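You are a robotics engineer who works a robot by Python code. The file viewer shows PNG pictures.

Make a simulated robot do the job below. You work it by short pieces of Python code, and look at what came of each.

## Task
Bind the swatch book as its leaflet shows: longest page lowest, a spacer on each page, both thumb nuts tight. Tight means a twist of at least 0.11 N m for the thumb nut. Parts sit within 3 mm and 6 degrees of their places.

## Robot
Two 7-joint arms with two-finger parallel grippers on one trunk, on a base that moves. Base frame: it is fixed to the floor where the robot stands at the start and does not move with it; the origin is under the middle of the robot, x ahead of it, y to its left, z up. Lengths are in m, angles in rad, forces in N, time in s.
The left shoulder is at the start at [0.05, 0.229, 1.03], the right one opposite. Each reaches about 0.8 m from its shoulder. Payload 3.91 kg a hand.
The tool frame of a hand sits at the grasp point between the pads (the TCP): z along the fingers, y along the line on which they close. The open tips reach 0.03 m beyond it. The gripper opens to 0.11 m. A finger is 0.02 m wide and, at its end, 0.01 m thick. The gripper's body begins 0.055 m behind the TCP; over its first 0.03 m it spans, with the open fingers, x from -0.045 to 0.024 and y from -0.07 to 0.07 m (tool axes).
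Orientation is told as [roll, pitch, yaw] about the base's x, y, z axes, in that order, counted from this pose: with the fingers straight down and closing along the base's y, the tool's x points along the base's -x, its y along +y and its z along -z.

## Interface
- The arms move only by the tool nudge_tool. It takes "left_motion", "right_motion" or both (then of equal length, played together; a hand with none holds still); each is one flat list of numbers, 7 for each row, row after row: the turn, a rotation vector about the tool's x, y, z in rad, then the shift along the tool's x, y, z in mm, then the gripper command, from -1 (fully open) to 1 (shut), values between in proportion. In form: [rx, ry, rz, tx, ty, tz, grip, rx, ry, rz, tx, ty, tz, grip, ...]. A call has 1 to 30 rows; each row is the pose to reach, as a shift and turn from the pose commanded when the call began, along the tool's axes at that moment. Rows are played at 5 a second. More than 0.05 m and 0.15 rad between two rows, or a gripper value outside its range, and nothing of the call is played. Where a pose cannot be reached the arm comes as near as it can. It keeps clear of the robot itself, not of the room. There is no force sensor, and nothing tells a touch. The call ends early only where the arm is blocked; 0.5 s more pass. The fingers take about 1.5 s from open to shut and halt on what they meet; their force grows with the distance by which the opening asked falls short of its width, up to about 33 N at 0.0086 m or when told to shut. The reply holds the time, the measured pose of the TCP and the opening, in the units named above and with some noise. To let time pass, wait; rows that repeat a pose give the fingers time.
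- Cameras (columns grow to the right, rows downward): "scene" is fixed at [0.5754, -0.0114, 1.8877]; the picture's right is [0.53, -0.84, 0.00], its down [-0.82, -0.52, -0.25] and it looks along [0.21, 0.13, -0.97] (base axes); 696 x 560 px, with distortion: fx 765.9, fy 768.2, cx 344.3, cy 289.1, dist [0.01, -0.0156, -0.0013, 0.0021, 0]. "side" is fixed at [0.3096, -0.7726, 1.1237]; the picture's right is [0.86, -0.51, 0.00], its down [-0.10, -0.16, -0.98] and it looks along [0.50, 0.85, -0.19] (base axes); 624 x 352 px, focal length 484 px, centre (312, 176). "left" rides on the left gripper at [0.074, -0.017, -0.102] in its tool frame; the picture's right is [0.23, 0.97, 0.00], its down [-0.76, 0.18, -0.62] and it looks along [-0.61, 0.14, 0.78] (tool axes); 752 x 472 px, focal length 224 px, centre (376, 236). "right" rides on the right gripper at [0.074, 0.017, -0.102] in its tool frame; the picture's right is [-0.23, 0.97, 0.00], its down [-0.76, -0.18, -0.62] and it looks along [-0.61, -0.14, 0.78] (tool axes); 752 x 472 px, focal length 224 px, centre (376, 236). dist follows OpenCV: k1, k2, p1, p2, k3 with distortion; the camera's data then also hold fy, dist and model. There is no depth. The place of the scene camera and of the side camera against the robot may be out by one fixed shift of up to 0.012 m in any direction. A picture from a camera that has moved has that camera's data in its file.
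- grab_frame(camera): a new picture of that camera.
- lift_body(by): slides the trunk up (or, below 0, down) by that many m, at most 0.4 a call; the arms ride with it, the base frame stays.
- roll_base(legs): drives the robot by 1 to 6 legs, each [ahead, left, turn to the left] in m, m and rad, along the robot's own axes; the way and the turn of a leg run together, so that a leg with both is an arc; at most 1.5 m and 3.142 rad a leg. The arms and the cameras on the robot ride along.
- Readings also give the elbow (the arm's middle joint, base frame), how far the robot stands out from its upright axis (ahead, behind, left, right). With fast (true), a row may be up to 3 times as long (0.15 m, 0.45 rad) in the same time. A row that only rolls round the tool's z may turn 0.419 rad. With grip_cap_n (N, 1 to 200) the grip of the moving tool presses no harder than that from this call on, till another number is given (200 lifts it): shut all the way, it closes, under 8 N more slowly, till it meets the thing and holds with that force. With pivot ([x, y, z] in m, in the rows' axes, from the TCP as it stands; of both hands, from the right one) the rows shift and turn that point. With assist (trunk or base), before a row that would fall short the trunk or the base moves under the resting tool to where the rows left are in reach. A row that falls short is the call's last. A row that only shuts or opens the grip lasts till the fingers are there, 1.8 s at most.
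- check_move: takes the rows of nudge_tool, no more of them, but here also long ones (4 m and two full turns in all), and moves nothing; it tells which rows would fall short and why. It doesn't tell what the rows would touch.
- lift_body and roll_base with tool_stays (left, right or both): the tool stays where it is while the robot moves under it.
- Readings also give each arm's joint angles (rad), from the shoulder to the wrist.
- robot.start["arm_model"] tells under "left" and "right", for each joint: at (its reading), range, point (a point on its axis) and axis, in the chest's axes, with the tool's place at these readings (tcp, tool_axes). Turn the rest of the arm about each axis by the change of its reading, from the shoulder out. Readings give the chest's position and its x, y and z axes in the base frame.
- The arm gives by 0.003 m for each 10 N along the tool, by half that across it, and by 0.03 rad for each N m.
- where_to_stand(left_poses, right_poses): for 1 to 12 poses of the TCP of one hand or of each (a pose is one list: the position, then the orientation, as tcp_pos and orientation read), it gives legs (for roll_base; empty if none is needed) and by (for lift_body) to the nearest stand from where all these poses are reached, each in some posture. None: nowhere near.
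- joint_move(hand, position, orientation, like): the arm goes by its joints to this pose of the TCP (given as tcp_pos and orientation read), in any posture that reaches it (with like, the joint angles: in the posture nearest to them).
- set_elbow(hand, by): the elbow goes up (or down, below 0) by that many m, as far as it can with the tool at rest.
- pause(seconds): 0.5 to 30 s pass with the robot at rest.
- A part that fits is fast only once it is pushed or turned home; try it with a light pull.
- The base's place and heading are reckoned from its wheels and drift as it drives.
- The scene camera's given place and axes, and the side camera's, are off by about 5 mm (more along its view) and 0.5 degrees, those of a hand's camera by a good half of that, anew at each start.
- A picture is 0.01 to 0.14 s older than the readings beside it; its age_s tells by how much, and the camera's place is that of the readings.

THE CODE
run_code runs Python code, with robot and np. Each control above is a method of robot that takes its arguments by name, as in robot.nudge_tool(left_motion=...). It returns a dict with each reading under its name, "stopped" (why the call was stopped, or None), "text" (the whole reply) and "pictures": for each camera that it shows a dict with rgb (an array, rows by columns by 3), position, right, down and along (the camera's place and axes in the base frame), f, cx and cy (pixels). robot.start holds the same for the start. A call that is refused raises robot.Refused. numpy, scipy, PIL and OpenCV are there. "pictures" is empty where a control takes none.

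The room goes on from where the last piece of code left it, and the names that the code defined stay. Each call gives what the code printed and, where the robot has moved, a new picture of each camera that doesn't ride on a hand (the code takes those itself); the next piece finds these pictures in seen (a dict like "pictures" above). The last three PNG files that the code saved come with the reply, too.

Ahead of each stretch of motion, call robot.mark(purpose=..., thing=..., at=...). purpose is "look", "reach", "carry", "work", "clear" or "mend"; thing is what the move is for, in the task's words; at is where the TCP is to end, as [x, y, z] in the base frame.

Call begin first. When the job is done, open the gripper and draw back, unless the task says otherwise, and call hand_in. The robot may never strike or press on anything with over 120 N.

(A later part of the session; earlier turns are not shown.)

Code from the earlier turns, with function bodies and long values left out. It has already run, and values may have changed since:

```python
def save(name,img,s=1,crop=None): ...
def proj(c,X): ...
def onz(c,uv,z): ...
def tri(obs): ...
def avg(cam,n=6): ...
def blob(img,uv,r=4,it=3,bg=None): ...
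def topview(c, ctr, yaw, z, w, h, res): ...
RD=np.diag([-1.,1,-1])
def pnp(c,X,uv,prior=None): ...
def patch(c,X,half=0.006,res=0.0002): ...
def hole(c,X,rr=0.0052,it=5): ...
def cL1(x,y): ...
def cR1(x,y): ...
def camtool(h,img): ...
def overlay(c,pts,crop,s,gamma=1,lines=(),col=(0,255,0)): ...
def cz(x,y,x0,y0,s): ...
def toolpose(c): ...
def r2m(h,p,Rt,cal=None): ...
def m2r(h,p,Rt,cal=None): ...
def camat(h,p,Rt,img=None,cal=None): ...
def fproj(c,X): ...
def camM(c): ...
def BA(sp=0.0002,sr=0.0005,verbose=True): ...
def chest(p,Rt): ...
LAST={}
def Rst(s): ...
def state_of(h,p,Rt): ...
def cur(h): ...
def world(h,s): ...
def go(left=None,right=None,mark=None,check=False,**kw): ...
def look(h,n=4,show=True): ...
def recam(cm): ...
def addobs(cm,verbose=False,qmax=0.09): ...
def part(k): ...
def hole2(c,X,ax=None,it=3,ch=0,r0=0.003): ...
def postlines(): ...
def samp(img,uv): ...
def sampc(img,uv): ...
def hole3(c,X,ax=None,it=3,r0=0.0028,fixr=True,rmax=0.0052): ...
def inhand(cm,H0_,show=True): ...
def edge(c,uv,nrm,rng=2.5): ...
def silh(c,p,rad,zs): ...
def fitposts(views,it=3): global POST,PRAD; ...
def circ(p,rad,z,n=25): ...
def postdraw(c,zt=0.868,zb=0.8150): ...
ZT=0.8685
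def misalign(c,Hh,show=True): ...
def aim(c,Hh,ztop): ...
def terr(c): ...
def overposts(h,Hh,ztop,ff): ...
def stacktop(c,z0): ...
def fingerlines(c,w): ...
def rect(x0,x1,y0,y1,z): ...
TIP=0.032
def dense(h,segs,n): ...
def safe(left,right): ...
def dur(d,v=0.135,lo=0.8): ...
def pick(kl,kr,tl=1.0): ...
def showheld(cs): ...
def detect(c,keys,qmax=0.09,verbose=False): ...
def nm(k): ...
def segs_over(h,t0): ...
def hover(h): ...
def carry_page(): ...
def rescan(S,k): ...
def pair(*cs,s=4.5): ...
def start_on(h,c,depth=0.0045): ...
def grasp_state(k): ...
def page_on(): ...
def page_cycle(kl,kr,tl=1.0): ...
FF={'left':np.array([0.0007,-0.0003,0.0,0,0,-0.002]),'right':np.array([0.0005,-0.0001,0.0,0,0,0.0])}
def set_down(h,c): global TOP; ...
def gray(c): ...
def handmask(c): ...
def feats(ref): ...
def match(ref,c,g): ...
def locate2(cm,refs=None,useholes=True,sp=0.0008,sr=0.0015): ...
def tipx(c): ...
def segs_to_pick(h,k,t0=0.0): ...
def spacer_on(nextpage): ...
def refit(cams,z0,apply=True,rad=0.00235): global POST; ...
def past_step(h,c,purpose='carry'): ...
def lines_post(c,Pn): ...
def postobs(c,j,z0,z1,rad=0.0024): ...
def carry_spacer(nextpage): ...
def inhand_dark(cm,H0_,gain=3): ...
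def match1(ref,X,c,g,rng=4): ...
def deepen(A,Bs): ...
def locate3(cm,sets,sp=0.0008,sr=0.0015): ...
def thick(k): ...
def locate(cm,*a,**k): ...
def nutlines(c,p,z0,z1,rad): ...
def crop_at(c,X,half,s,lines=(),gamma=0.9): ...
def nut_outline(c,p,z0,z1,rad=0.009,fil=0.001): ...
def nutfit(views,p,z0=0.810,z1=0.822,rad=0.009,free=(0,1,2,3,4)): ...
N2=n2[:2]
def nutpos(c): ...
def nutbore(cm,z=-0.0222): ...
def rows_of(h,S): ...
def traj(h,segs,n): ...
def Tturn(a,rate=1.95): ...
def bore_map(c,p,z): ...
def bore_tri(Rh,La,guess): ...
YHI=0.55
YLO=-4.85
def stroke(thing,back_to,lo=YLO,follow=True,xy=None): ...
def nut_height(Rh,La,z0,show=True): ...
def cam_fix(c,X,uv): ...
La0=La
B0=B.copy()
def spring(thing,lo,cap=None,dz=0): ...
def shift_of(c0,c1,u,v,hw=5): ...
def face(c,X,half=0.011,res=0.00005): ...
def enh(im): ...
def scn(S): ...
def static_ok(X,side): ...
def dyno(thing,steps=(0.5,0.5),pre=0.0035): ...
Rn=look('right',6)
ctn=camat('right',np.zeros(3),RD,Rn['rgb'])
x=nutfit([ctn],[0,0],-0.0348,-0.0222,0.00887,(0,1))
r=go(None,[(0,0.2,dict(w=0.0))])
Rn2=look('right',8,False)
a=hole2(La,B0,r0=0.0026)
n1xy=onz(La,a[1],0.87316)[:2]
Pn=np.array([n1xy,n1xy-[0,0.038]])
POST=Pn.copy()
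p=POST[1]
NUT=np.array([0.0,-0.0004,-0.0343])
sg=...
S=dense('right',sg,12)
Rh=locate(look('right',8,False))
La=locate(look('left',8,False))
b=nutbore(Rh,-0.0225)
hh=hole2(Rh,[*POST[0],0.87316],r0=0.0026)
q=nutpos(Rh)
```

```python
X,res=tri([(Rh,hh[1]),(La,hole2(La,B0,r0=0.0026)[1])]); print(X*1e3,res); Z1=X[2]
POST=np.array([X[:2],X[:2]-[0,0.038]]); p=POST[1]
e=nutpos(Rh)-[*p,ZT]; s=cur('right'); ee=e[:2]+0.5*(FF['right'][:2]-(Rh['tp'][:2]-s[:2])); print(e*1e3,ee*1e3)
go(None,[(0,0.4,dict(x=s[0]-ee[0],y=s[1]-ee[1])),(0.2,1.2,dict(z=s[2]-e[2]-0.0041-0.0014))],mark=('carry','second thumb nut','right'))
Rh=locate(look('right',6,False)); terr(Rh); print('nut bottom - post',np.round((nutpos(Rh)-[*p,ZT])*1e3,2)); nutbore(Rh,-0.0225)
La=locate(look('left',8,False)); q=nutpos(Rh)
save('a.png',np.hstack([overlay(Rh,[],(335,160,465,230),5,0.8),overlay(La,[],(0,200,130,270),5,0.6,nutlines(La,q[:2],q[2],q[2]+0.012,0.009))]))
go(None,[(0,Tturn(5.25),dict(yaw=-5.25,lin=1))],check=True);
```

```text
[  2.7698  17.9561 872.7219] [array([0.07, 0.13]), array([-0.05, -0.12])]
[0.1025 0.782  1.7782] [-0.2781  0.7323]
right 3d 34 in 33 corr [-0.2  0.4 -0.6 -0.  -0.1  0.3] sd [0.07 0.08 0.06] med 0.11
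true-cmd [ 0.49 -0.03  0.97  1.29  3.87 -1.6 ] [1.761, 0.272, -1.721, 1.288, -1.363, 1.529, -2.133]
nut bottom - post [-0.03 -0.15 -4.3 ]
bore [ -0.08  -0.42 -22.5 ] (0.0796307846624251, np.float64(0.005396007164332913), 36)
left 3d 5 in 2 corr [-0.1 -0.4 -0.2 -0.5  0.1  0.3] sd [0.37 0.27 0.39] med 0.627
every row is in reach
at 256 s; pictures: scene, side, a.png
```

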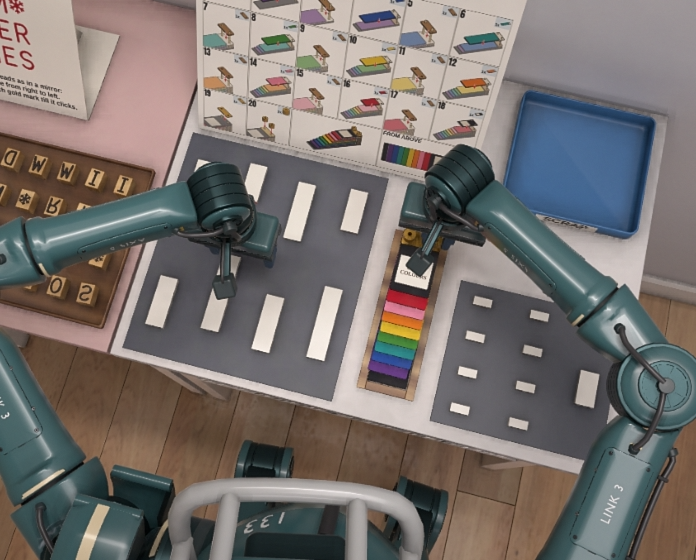

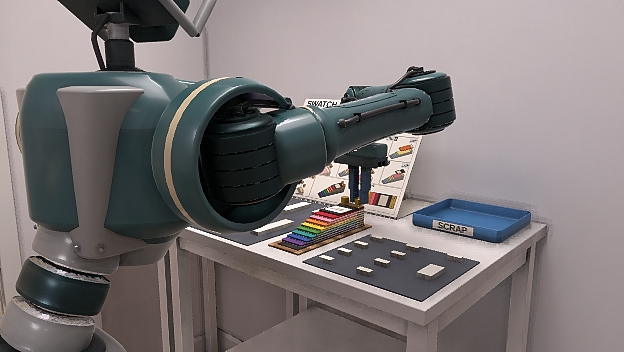

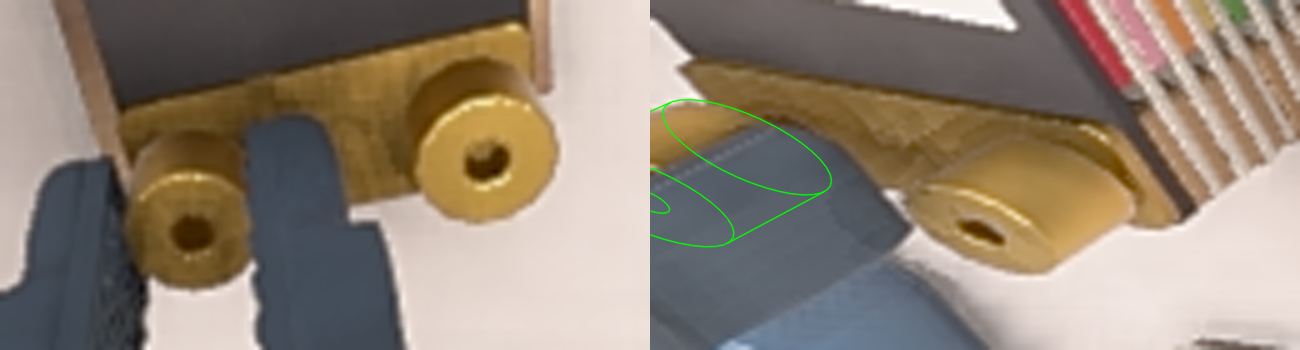

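```python
PITCH=0.00093
def stroke(thing,back_to,lo=YLO,xy=None,held=False,up=0.0):
    s=cur('right'); a=s[5]-lo; dz=PITCH*a/(2*np.pi); w=LAST['r']['right_width']
    if not held: go(None,[(0,0.2,dict(w=0.0))],mark=('work',thing,'right')); w=LAST['r']['right_width']
    assert 0.015<w<0.019,w
    r=go(None,[(0,Tturn(a),dict(yaw=lo,z=s[2]-dz-0.0005,lin=1))],mark=('work',thing,'right')); c=look('right',3,False)
    print('stroke',round(a,2),'w',w,r['right_width'],'end err',np.round((c['s']-cur('right')[:6])*1e3,1))
    d=dict(yaw=back_to,lin=1)
    if xy is not None: d.update(x=xy[0],y=xy[1])
    go(None,[(0,0.4,dict(w=0.026,z=s[2]-dz+up)),(0.4,Tturn(back_to-lo),d)])
    return a
xy=(0.0023,-0.0197); tot2=0
tot2+=stroke('second thumb nut',YHI,-5.0,xy,True,0.0012)
tot2+=stroke('second thumb nut',YHI,-5.0,xy)
tot2+=stroke('second thumb nut',0.0,-5.0,xy)
Rh=locate(look('right',8,False)); terr(Rh); La=locate(look('left',8,False))
def nut2_height(c):
    a=hole2(c,[*POST[0],Z1],r0=0.0026); b=hole2(c,[*POST[1],0.874],r0=0.0026)
    if a is None or b is None: print('missed',a is None,b is None); return
    zs=np.arange(0.870,0.879,0.00005); Q=np.array([onz(c,b[1],z) for z in zs]); i=np.argmin(np.linalg.norm(Q[:,:2]-(a[0][:2]-[0,0.038]),axis=1))
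    print('nut 1',np.round(a[0]*1e3,2),'nut 2',np.round(Q[i]*1e3,2)); return Q[i]
print(tot2,Rh['tp']); Q=nut2_height(Rh)
save('a.png',np.hstack([overlay(Rh,[],(335,160,465,230),5,0.8),overlay(La,[],(0,200,130,270),5,0.6)]))
```

```text
stroke 5.0 w 0.0164 0.0164 end err [-2.1  0.6  1.9 -0.2  0.1 -4.9]
stroke 5.55 w 0.0167 0.0163 end err [-0.1  1.   0.7  2.  -2.3 -5.2]
stroke 5.55 w 0.0167 0.0167 end err [ 0.8  1.1  2.4  0.8 -1.8  1.4]
right 3d 34 in 33 corr [ 1.2  0.2 -1.  -1.2 -0.7 -2.7] sd [0.07 0.08 0.06] med 0.119
true-cmd [-0.2  -0.73  0.05  3.72 -2.46  2.9 ] [1.768, 0.278, -1.73, 1.302, -1.361, 1.518, -2.133]
left 3d 5 in 2 corr [-0.  -0.5 -0.2 -0.5  0.1  0.2] sd [0.36 0.26 0.38] med 0.635
16.1 [ 0.0021 -0.0204  0.8964]
nut 1 [  2.71  17.54 872.72] nut 2 [  2.71 -20.44 874.1 ]
at 281 s; pictures: scene, side, a.png
```

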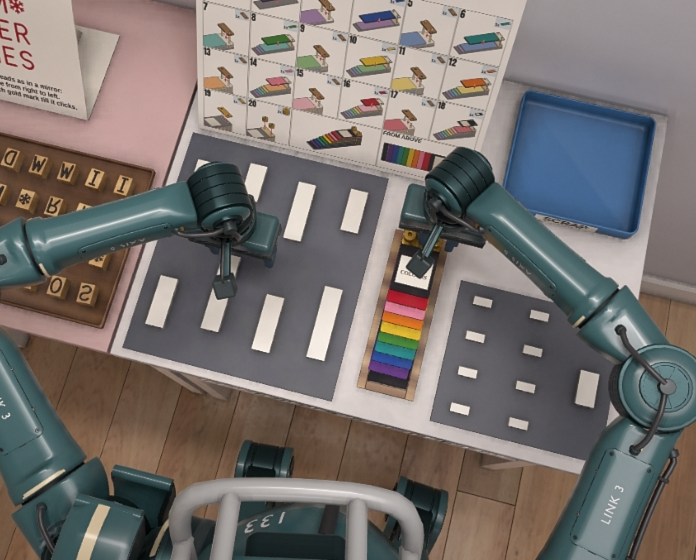

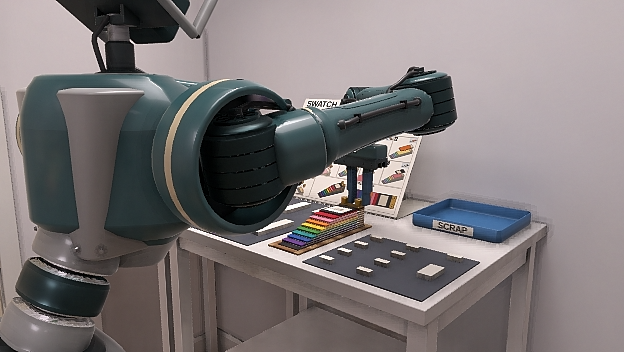

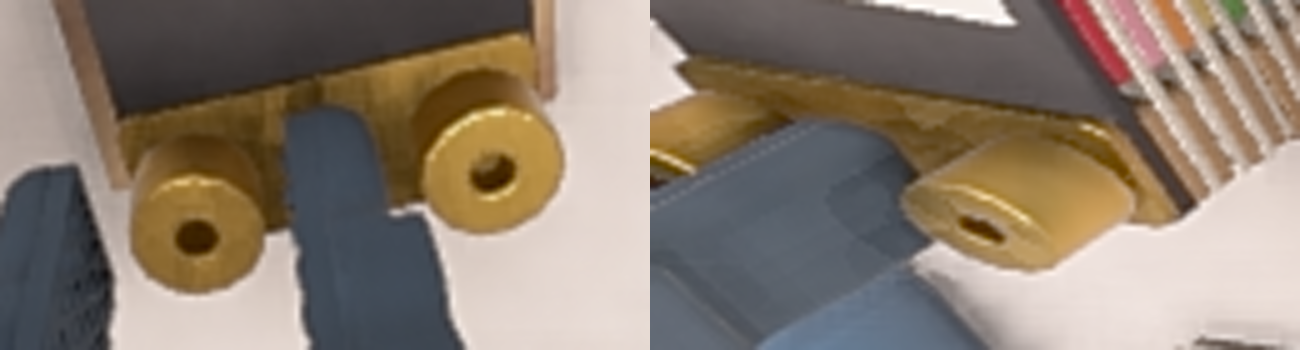

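```python
PITCH=0.0008
tot2+=stroke('second thumb nut',YHI,-5.0,xy)
tot2+=stroke('second thumb nut',0.3,-5.15,(0.0024,-0.0195),up=0.0012)
Rh=locate(look('right',8,False)); terr(Rh); print(tot2,Rh['tp']); Q=nut2_height(Rh)
save('a.png',overlay(Rh,[],(335,150,465,230),7,0.8))
```

```text
stroke 5.0 w 0.0169 0.0169 end err [-0.4  0.5 -0.7 -0.4 -0.5 -4.6]
stroke 5.7 w 0.0164 0.0167 end err [-0.3 -0.3 -0.5  4.7  2.4  2.6]
right 3d 30 in 27 corr [-0.2 -0.9  0.5 -1.3  0.7 -1.1] sd [0.09 0.1  0.07] med 0.181
true-cmd [ 0.55 -1.02 -0.45  3.39 -2.07  4.92] [1.73, 0.279, -1.682, 1.297, -1.403, 1.545, -2.431]
26.8 [ 0.0029 -0.0205  0.8957]
nut 1 [  2.85  17.75 872.72] nut 2 [  2.87 -20.31 872.6 ]
at 299 s; pictures: scene, side, a.png
```

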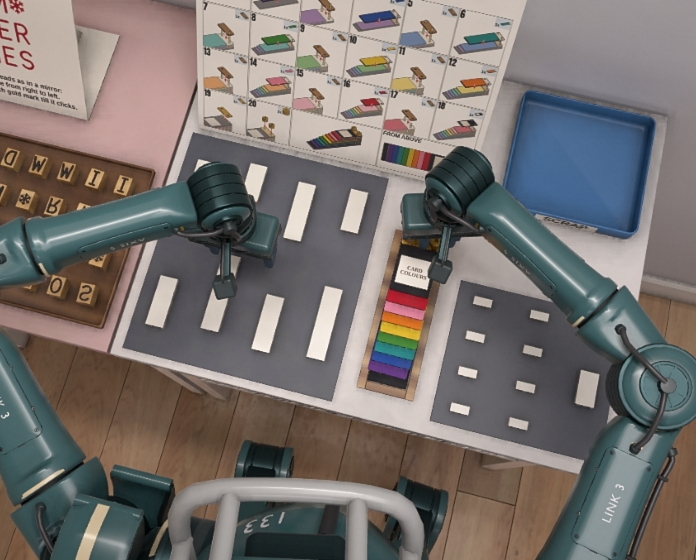

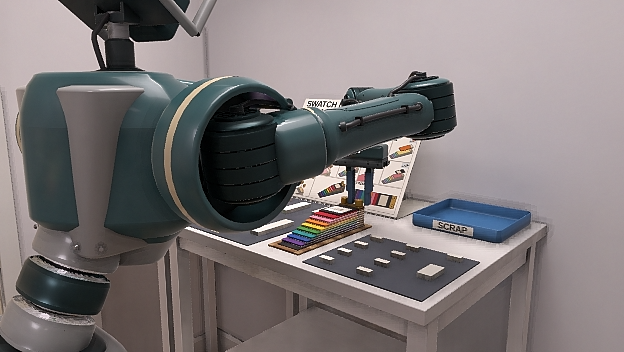

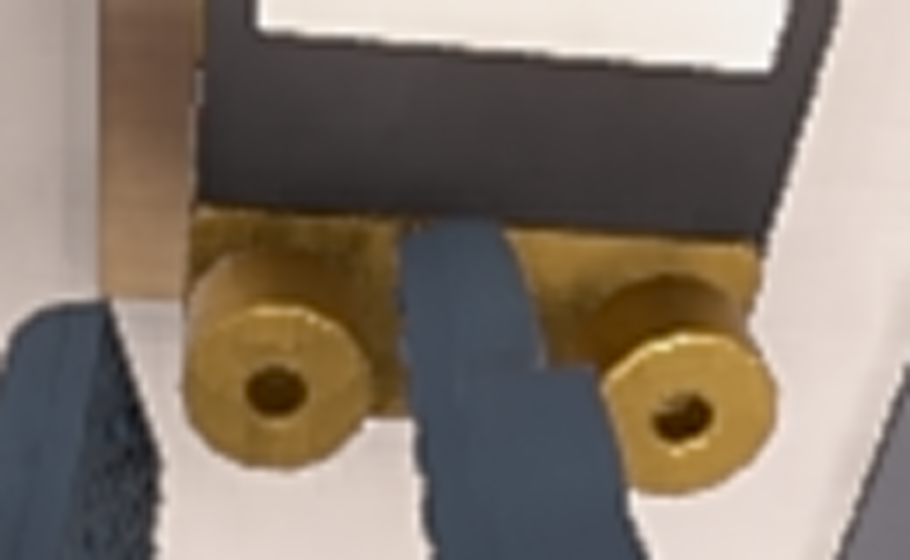

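```python
B0=np.array([0.0028,-0.0203,0.8727])
c=dyno('second thumb nut')
```

```text
right 3d 30 in 27 corr [-0.2 -0.9  0.5 -1.3  0.7 -1.1] sd [0.09 0.1  0.07] med 0.183
true-cmd [ 0.55 -1.02 -0.45  3.38 -2.08  4.92] [1.73, 0.279, -1.682, 1.297, -1.403, 1.545, -2.431]
right 3d 32 in 29 corr [ 0.  -0.1  0.2 -0.7 -0.3 -0.3] sd [0.09 0.09 0.07] med 0.17
true-cmd [ 0.43 -0.95  2.89  4.03 -2.07 -2.61] [1.73, 0.279, -1.682, 1.297, -1.405, 1.543, -2.423]
bore [ -0.27  -0.34 -22.86] (0.13580571446201348, np.float64(0.005305942156953845), 36)
right 3d 26 in 25 corr [-1.   0.8 -0.1  0.9  0.4  0.5] sd [0.1  0.1  0.06] med 0.156
true-cmd [ 1.1  -0.79  1.75 -2.94 -3.34  8.87] [1.758, 0.271, -1.728, 1.292, -1.372, 1.522, -1.939]
bore [ -0.89  -0.41 -21.73] (0.11633046420492416, np.float64(0.0053720210820211115), 36)
right 3d 21 in 21 corr [-0.6  1.3 -0.9  0.7 -0.1  0.5] sd [0.13 0.13 0.13] med 0.149
true-cmd [ 0.58  0.05  1.25 -1.13 -5.1   1.41] [1.77, 0.269, -1.747, 1.297, -1.358, 1.51, -1.431]
bore [  0.    -0.36 -21.23] (0.1137324064519515, np.float64(0.005425586160585502), 36)
[[  0.3  895.56   2.89  -0.27]
 [ -0.2  894.43   1.75  -0.89]
 [ -0.7  893.93   1.25   0.  ]]
push 7.7 N, sank 1.14 mm over 4.5 mm of rim -> twist about 0.27 Nm
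push 5.0 N, sank 0.50 mm over 4.5 mm of rim -> twist about 0.40 Nm
at 302 s; pictures: scene, side
```

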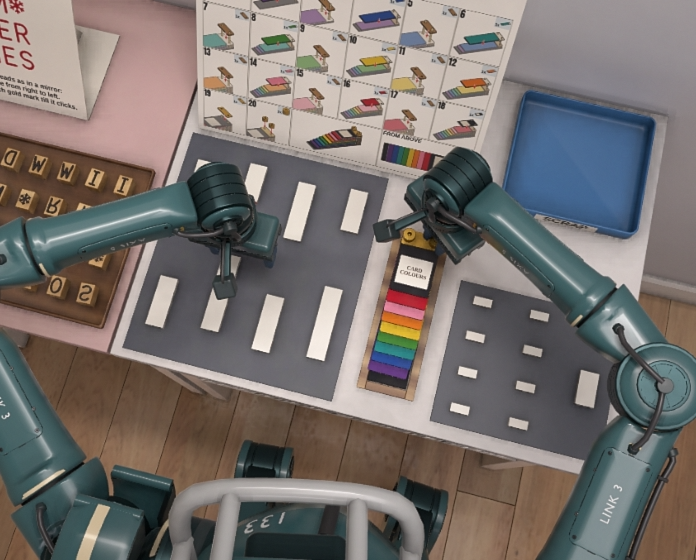

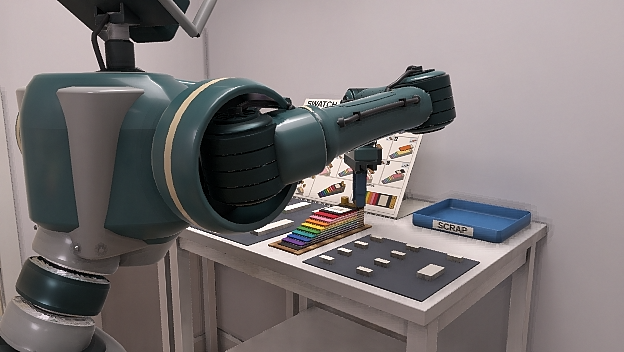

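```python
sr=[(0,0.4,dict(w=0.026)),(0.4,1.4,dict(z=0.97)),(1.0,1.8,dict(x=-0.12,y=-0.17,yaw=0)),(1.2,1.4,dict(w=0.11))]
sl=[(0.8,1.6,dict(z=0.97,x=-0.13,w=0.11))]
S=dense('right',sr,14); assert all(s[2]-TIP>0.88 for s in S if np.hypot(s[0]-0.0024,s[1]+0.0195)>0.002 or s[6]>0.027)
r=go(sl,sr,mark=('clear','swatch book','right')); print(r['text'])
S3=avg('scene',10); D3=avg('side',10); Rf=recam(look('right',10,False)); Lf=recam(look('left',10,False))
save('a.png',topview(scn(S3),(-0.09,0.0),-np.pi/2,0.835,0.28,0.12,0.0002))
save('b.png',np.hstack([overlay(Lf,[],(60,0,330,290),2.5,0.8),overlay(Rf,[],(400,0,670,290),2.5,0.8)]))
save('c.png',D3['rgb'],9,(265,185,395,260))
```

```text
clock: 305.9
left_tcp_pos: [0.7149, 0.2657, 0.9571]
left_orientation: [0.001, 0.0, 0.3]
left_width: 0.1084
left_joint angles: [2.049, 0.892, -1.758, 1.986, -1.223, 1.628, -2.075]
left_elbow: [0.487, 0.4596, 1.1244]
right_tcp_pos: [0.843, -0.1171, 0.9566]
right_orientation: [0.001, -0.004, 0.301]
right_width: 0.1095
right_joint angles: [1.925, 0.888, -1.613, 1.972, -1.278, 1.693, -2.033]
right_elbow: [0.7757, -0.409, 1.1073]
left joints allow a turn about the tool's z of: [0.873, -5.236]
right joints allow a turn about the tool's z of: [5.236, -0.873]
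trunk travel left (down, up): [-0.25, 0.253]
robot x, y, heading: [0.3998, -0.05, 0.315]
stands out: [0.447, 0.295, 0.522, 0.518]
chest position: [0.4, -0.0493, 1.0316]
chest axes: [[0.9518, 0.3066, 0.0], [-0.3066, 0.9518, 0.0001], [0.0, -0.0001, 1.0]]
at 306 s; pictures: scene, side, a.png, b.png, c.png
```

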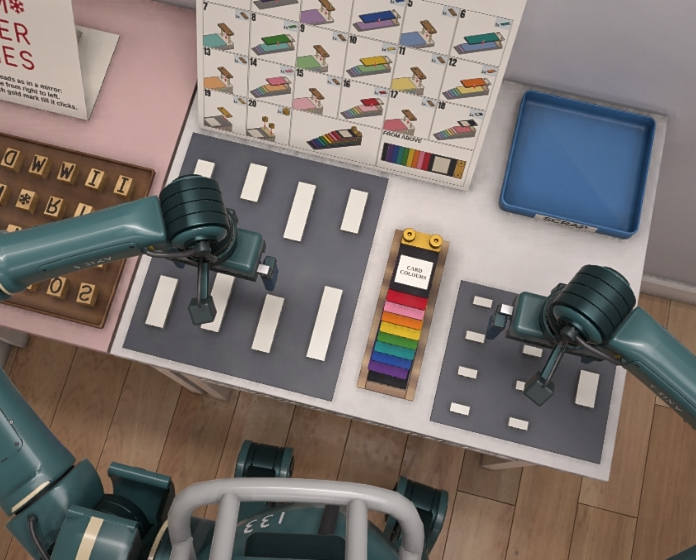

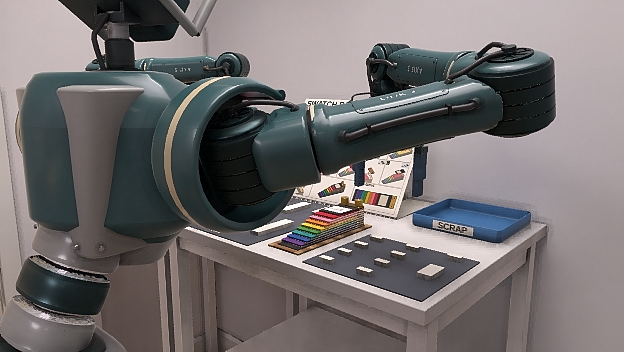

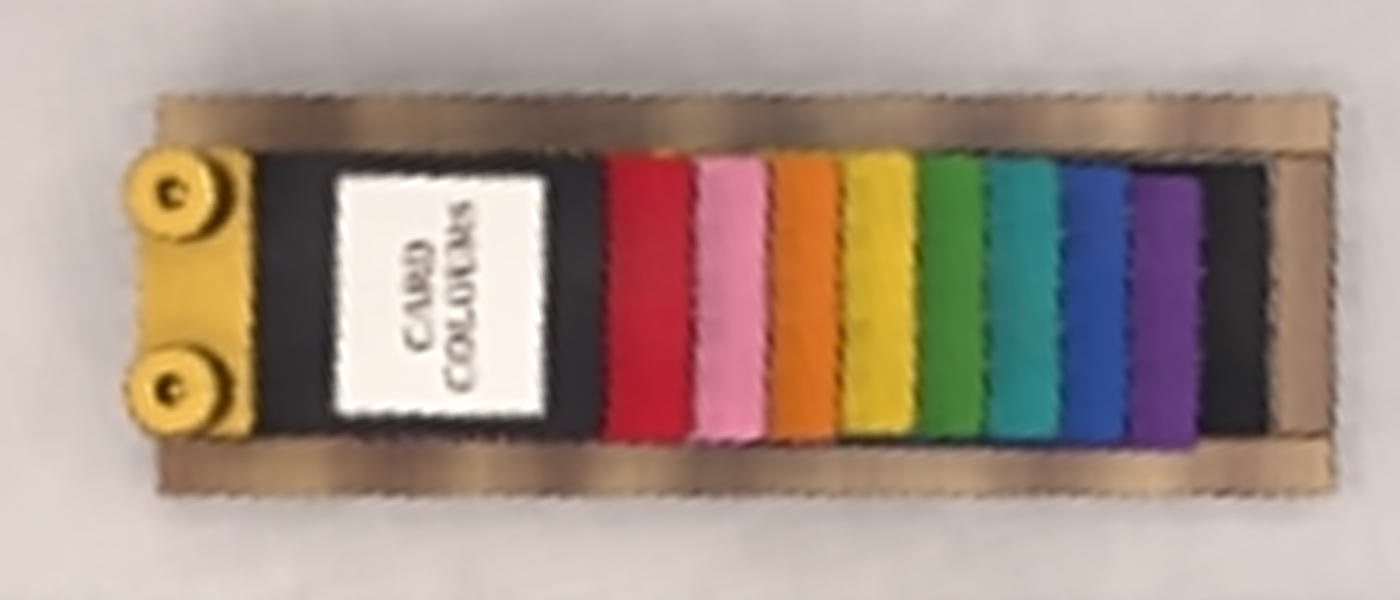

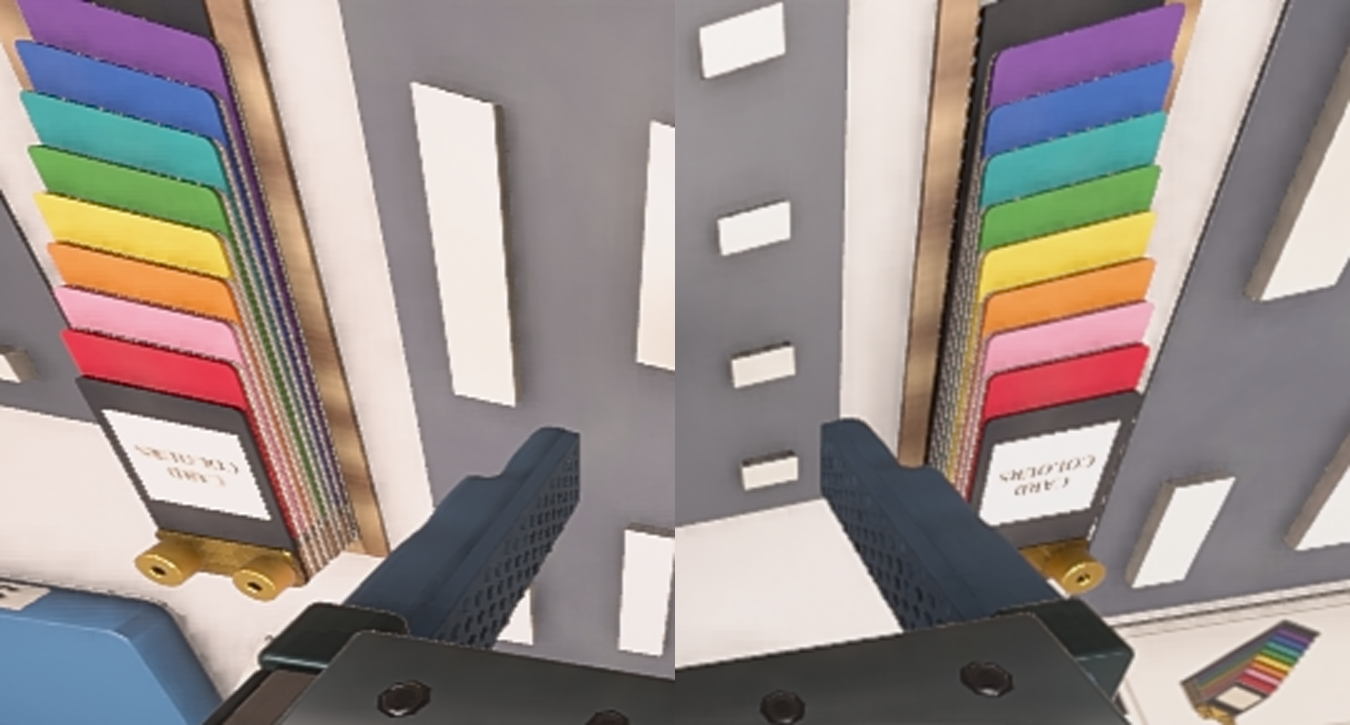

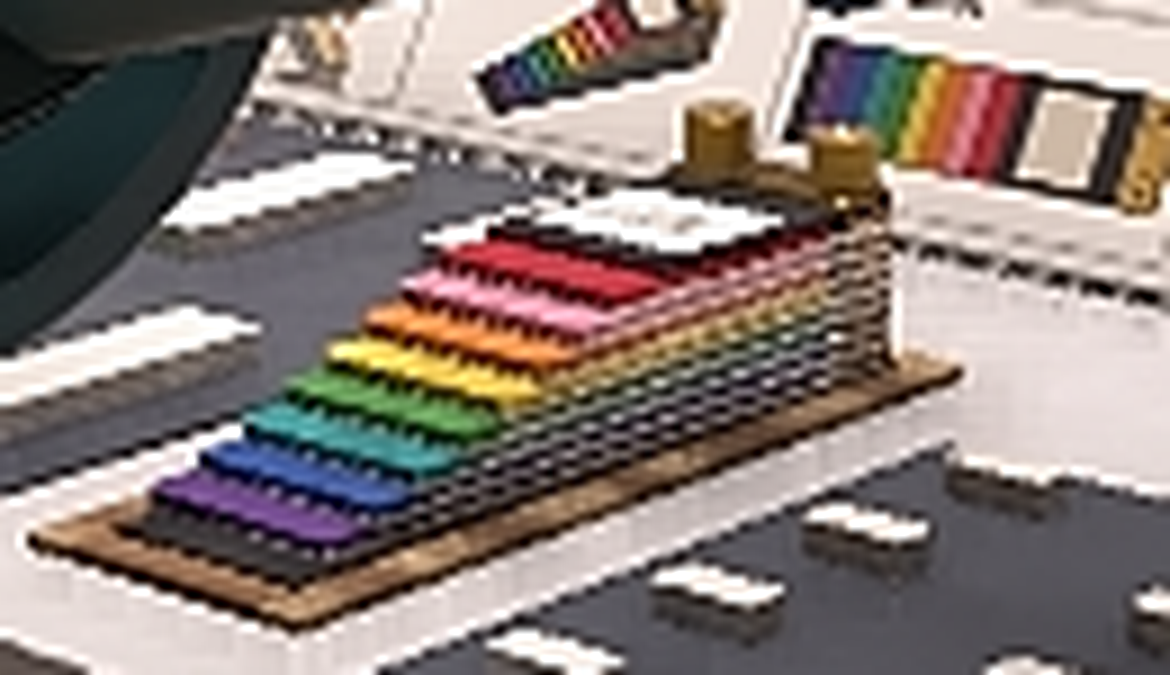

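```python
Sc=scn(S3)
def side_edges(c,x,z,y0=0.0):
    out=[]
    for sg in(1,-1):
        X=np.c_[np.linspace(x-0.003,x+0.003,7),np.full(7,y0+sg*0.028),np.full(7,z)]; uv=fproj(c,X) if 'dist' not in c else proj(c,X)
        uv2=(fproj if 'dist' not in c else proj)(c,X+[0,0.001,0]); n=uv2-uv; sc=np.linalg.norm(n,axis=1); 
        off,g=edge(c,uv,n/sc[:,None],2.0 if 'dist' in c else 3.0); out.append(y0*1e3+sg*28+np.median(off/sc))
    return out
def colour_span(c,x,z):
    ys=np.arange(-0.04,0.04,0.0001); V=np.mean([sampc(c['rgb'],proj(c,np.c_[np.full(len(ys),x+d),ys,np.full(len(ys),z)])) for d in(-0.002,-0.001,0,0.001,0.002)],0)
    ch=V-V.mean(1,keepdims=True); ref=ch[350:450].mean(0); t=ch@ref/(ref@ref); i=400; j=400
    while t[i]>0.5: i-=1
    while t[j]>0.5: j+=1
    return ys[i]*1e3,ys[j]*1e3
L={'purple':190,'blue':176.5,'teal':163,'green':149.5,'yellow':136,'orange':122.5,'pink':109,'red':95.5}
nb=[onz(Sc,blob(S3['rgb'],proj(Sc,np.array([0.0005,y,0.8727])),2.6),0.8727) for y in(0.019,-0.019)]; print('nuts',np.round(np.array(nb)*1e3,1))
eb=side_edges(Sc,-0.198,0.815); print('back cover tail edges',np.round(eb,1))
head=np.mean(nb,0)[1]*1e3; tail=np.mean(eb)
for i,(k,l) in enumerate(L.items()):
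    x=-(l-7)/1e3; a,b=colour_span(Sc,x,0.8195+i*0.0045); axis=head+(tail-head)*(l-7)/198; d=(a+b)/2-axis
    print(k,'width %.1f free end off %.1f mm, middle off %.1f mm, turn %.1f deg'%(b-a,d,d*(l-11)/2/(l-7),np.degrees(d/(l-7))))
```

```text
nuts [[  3.5  18.  872.7]
 [  3.3 -19.9 872.7]]
back cover tail edges [ 28.  -28.1]
purple width 55.4 free end off 2.1 mm, middle off 1.0 mm, turn 0.7 deg
blue width 55.8 free end off 0.8 mm, middle off 0.4 mm, turn 0.3 deg
teal width 56.1 free end off 0.2 mm, middle off 0.1 mm, turn 0.1 deg
green width 56.2 free end off -0.7 mm, middle off -0.3 mm, turn -0.3 deg
yellow width 56.8 free end off -1.4 mm, middle off -0.7 mm, turn -0.6 deg
orange width 57.7 free end off -0.3 mm, middle off -0.2 mm, turn -0.2 deg
pink width 58.6 free end off 0.4 mm, middle off 0.2 mm, turn 0.2 deg
red width 58.0 free end off 0.4 mm, middle off 0.2 mm, turn 0.3 deg
at 306 s; pictures: none, as the robot has not moved
```

Request:
hand_in()

```text
Handed in.
```

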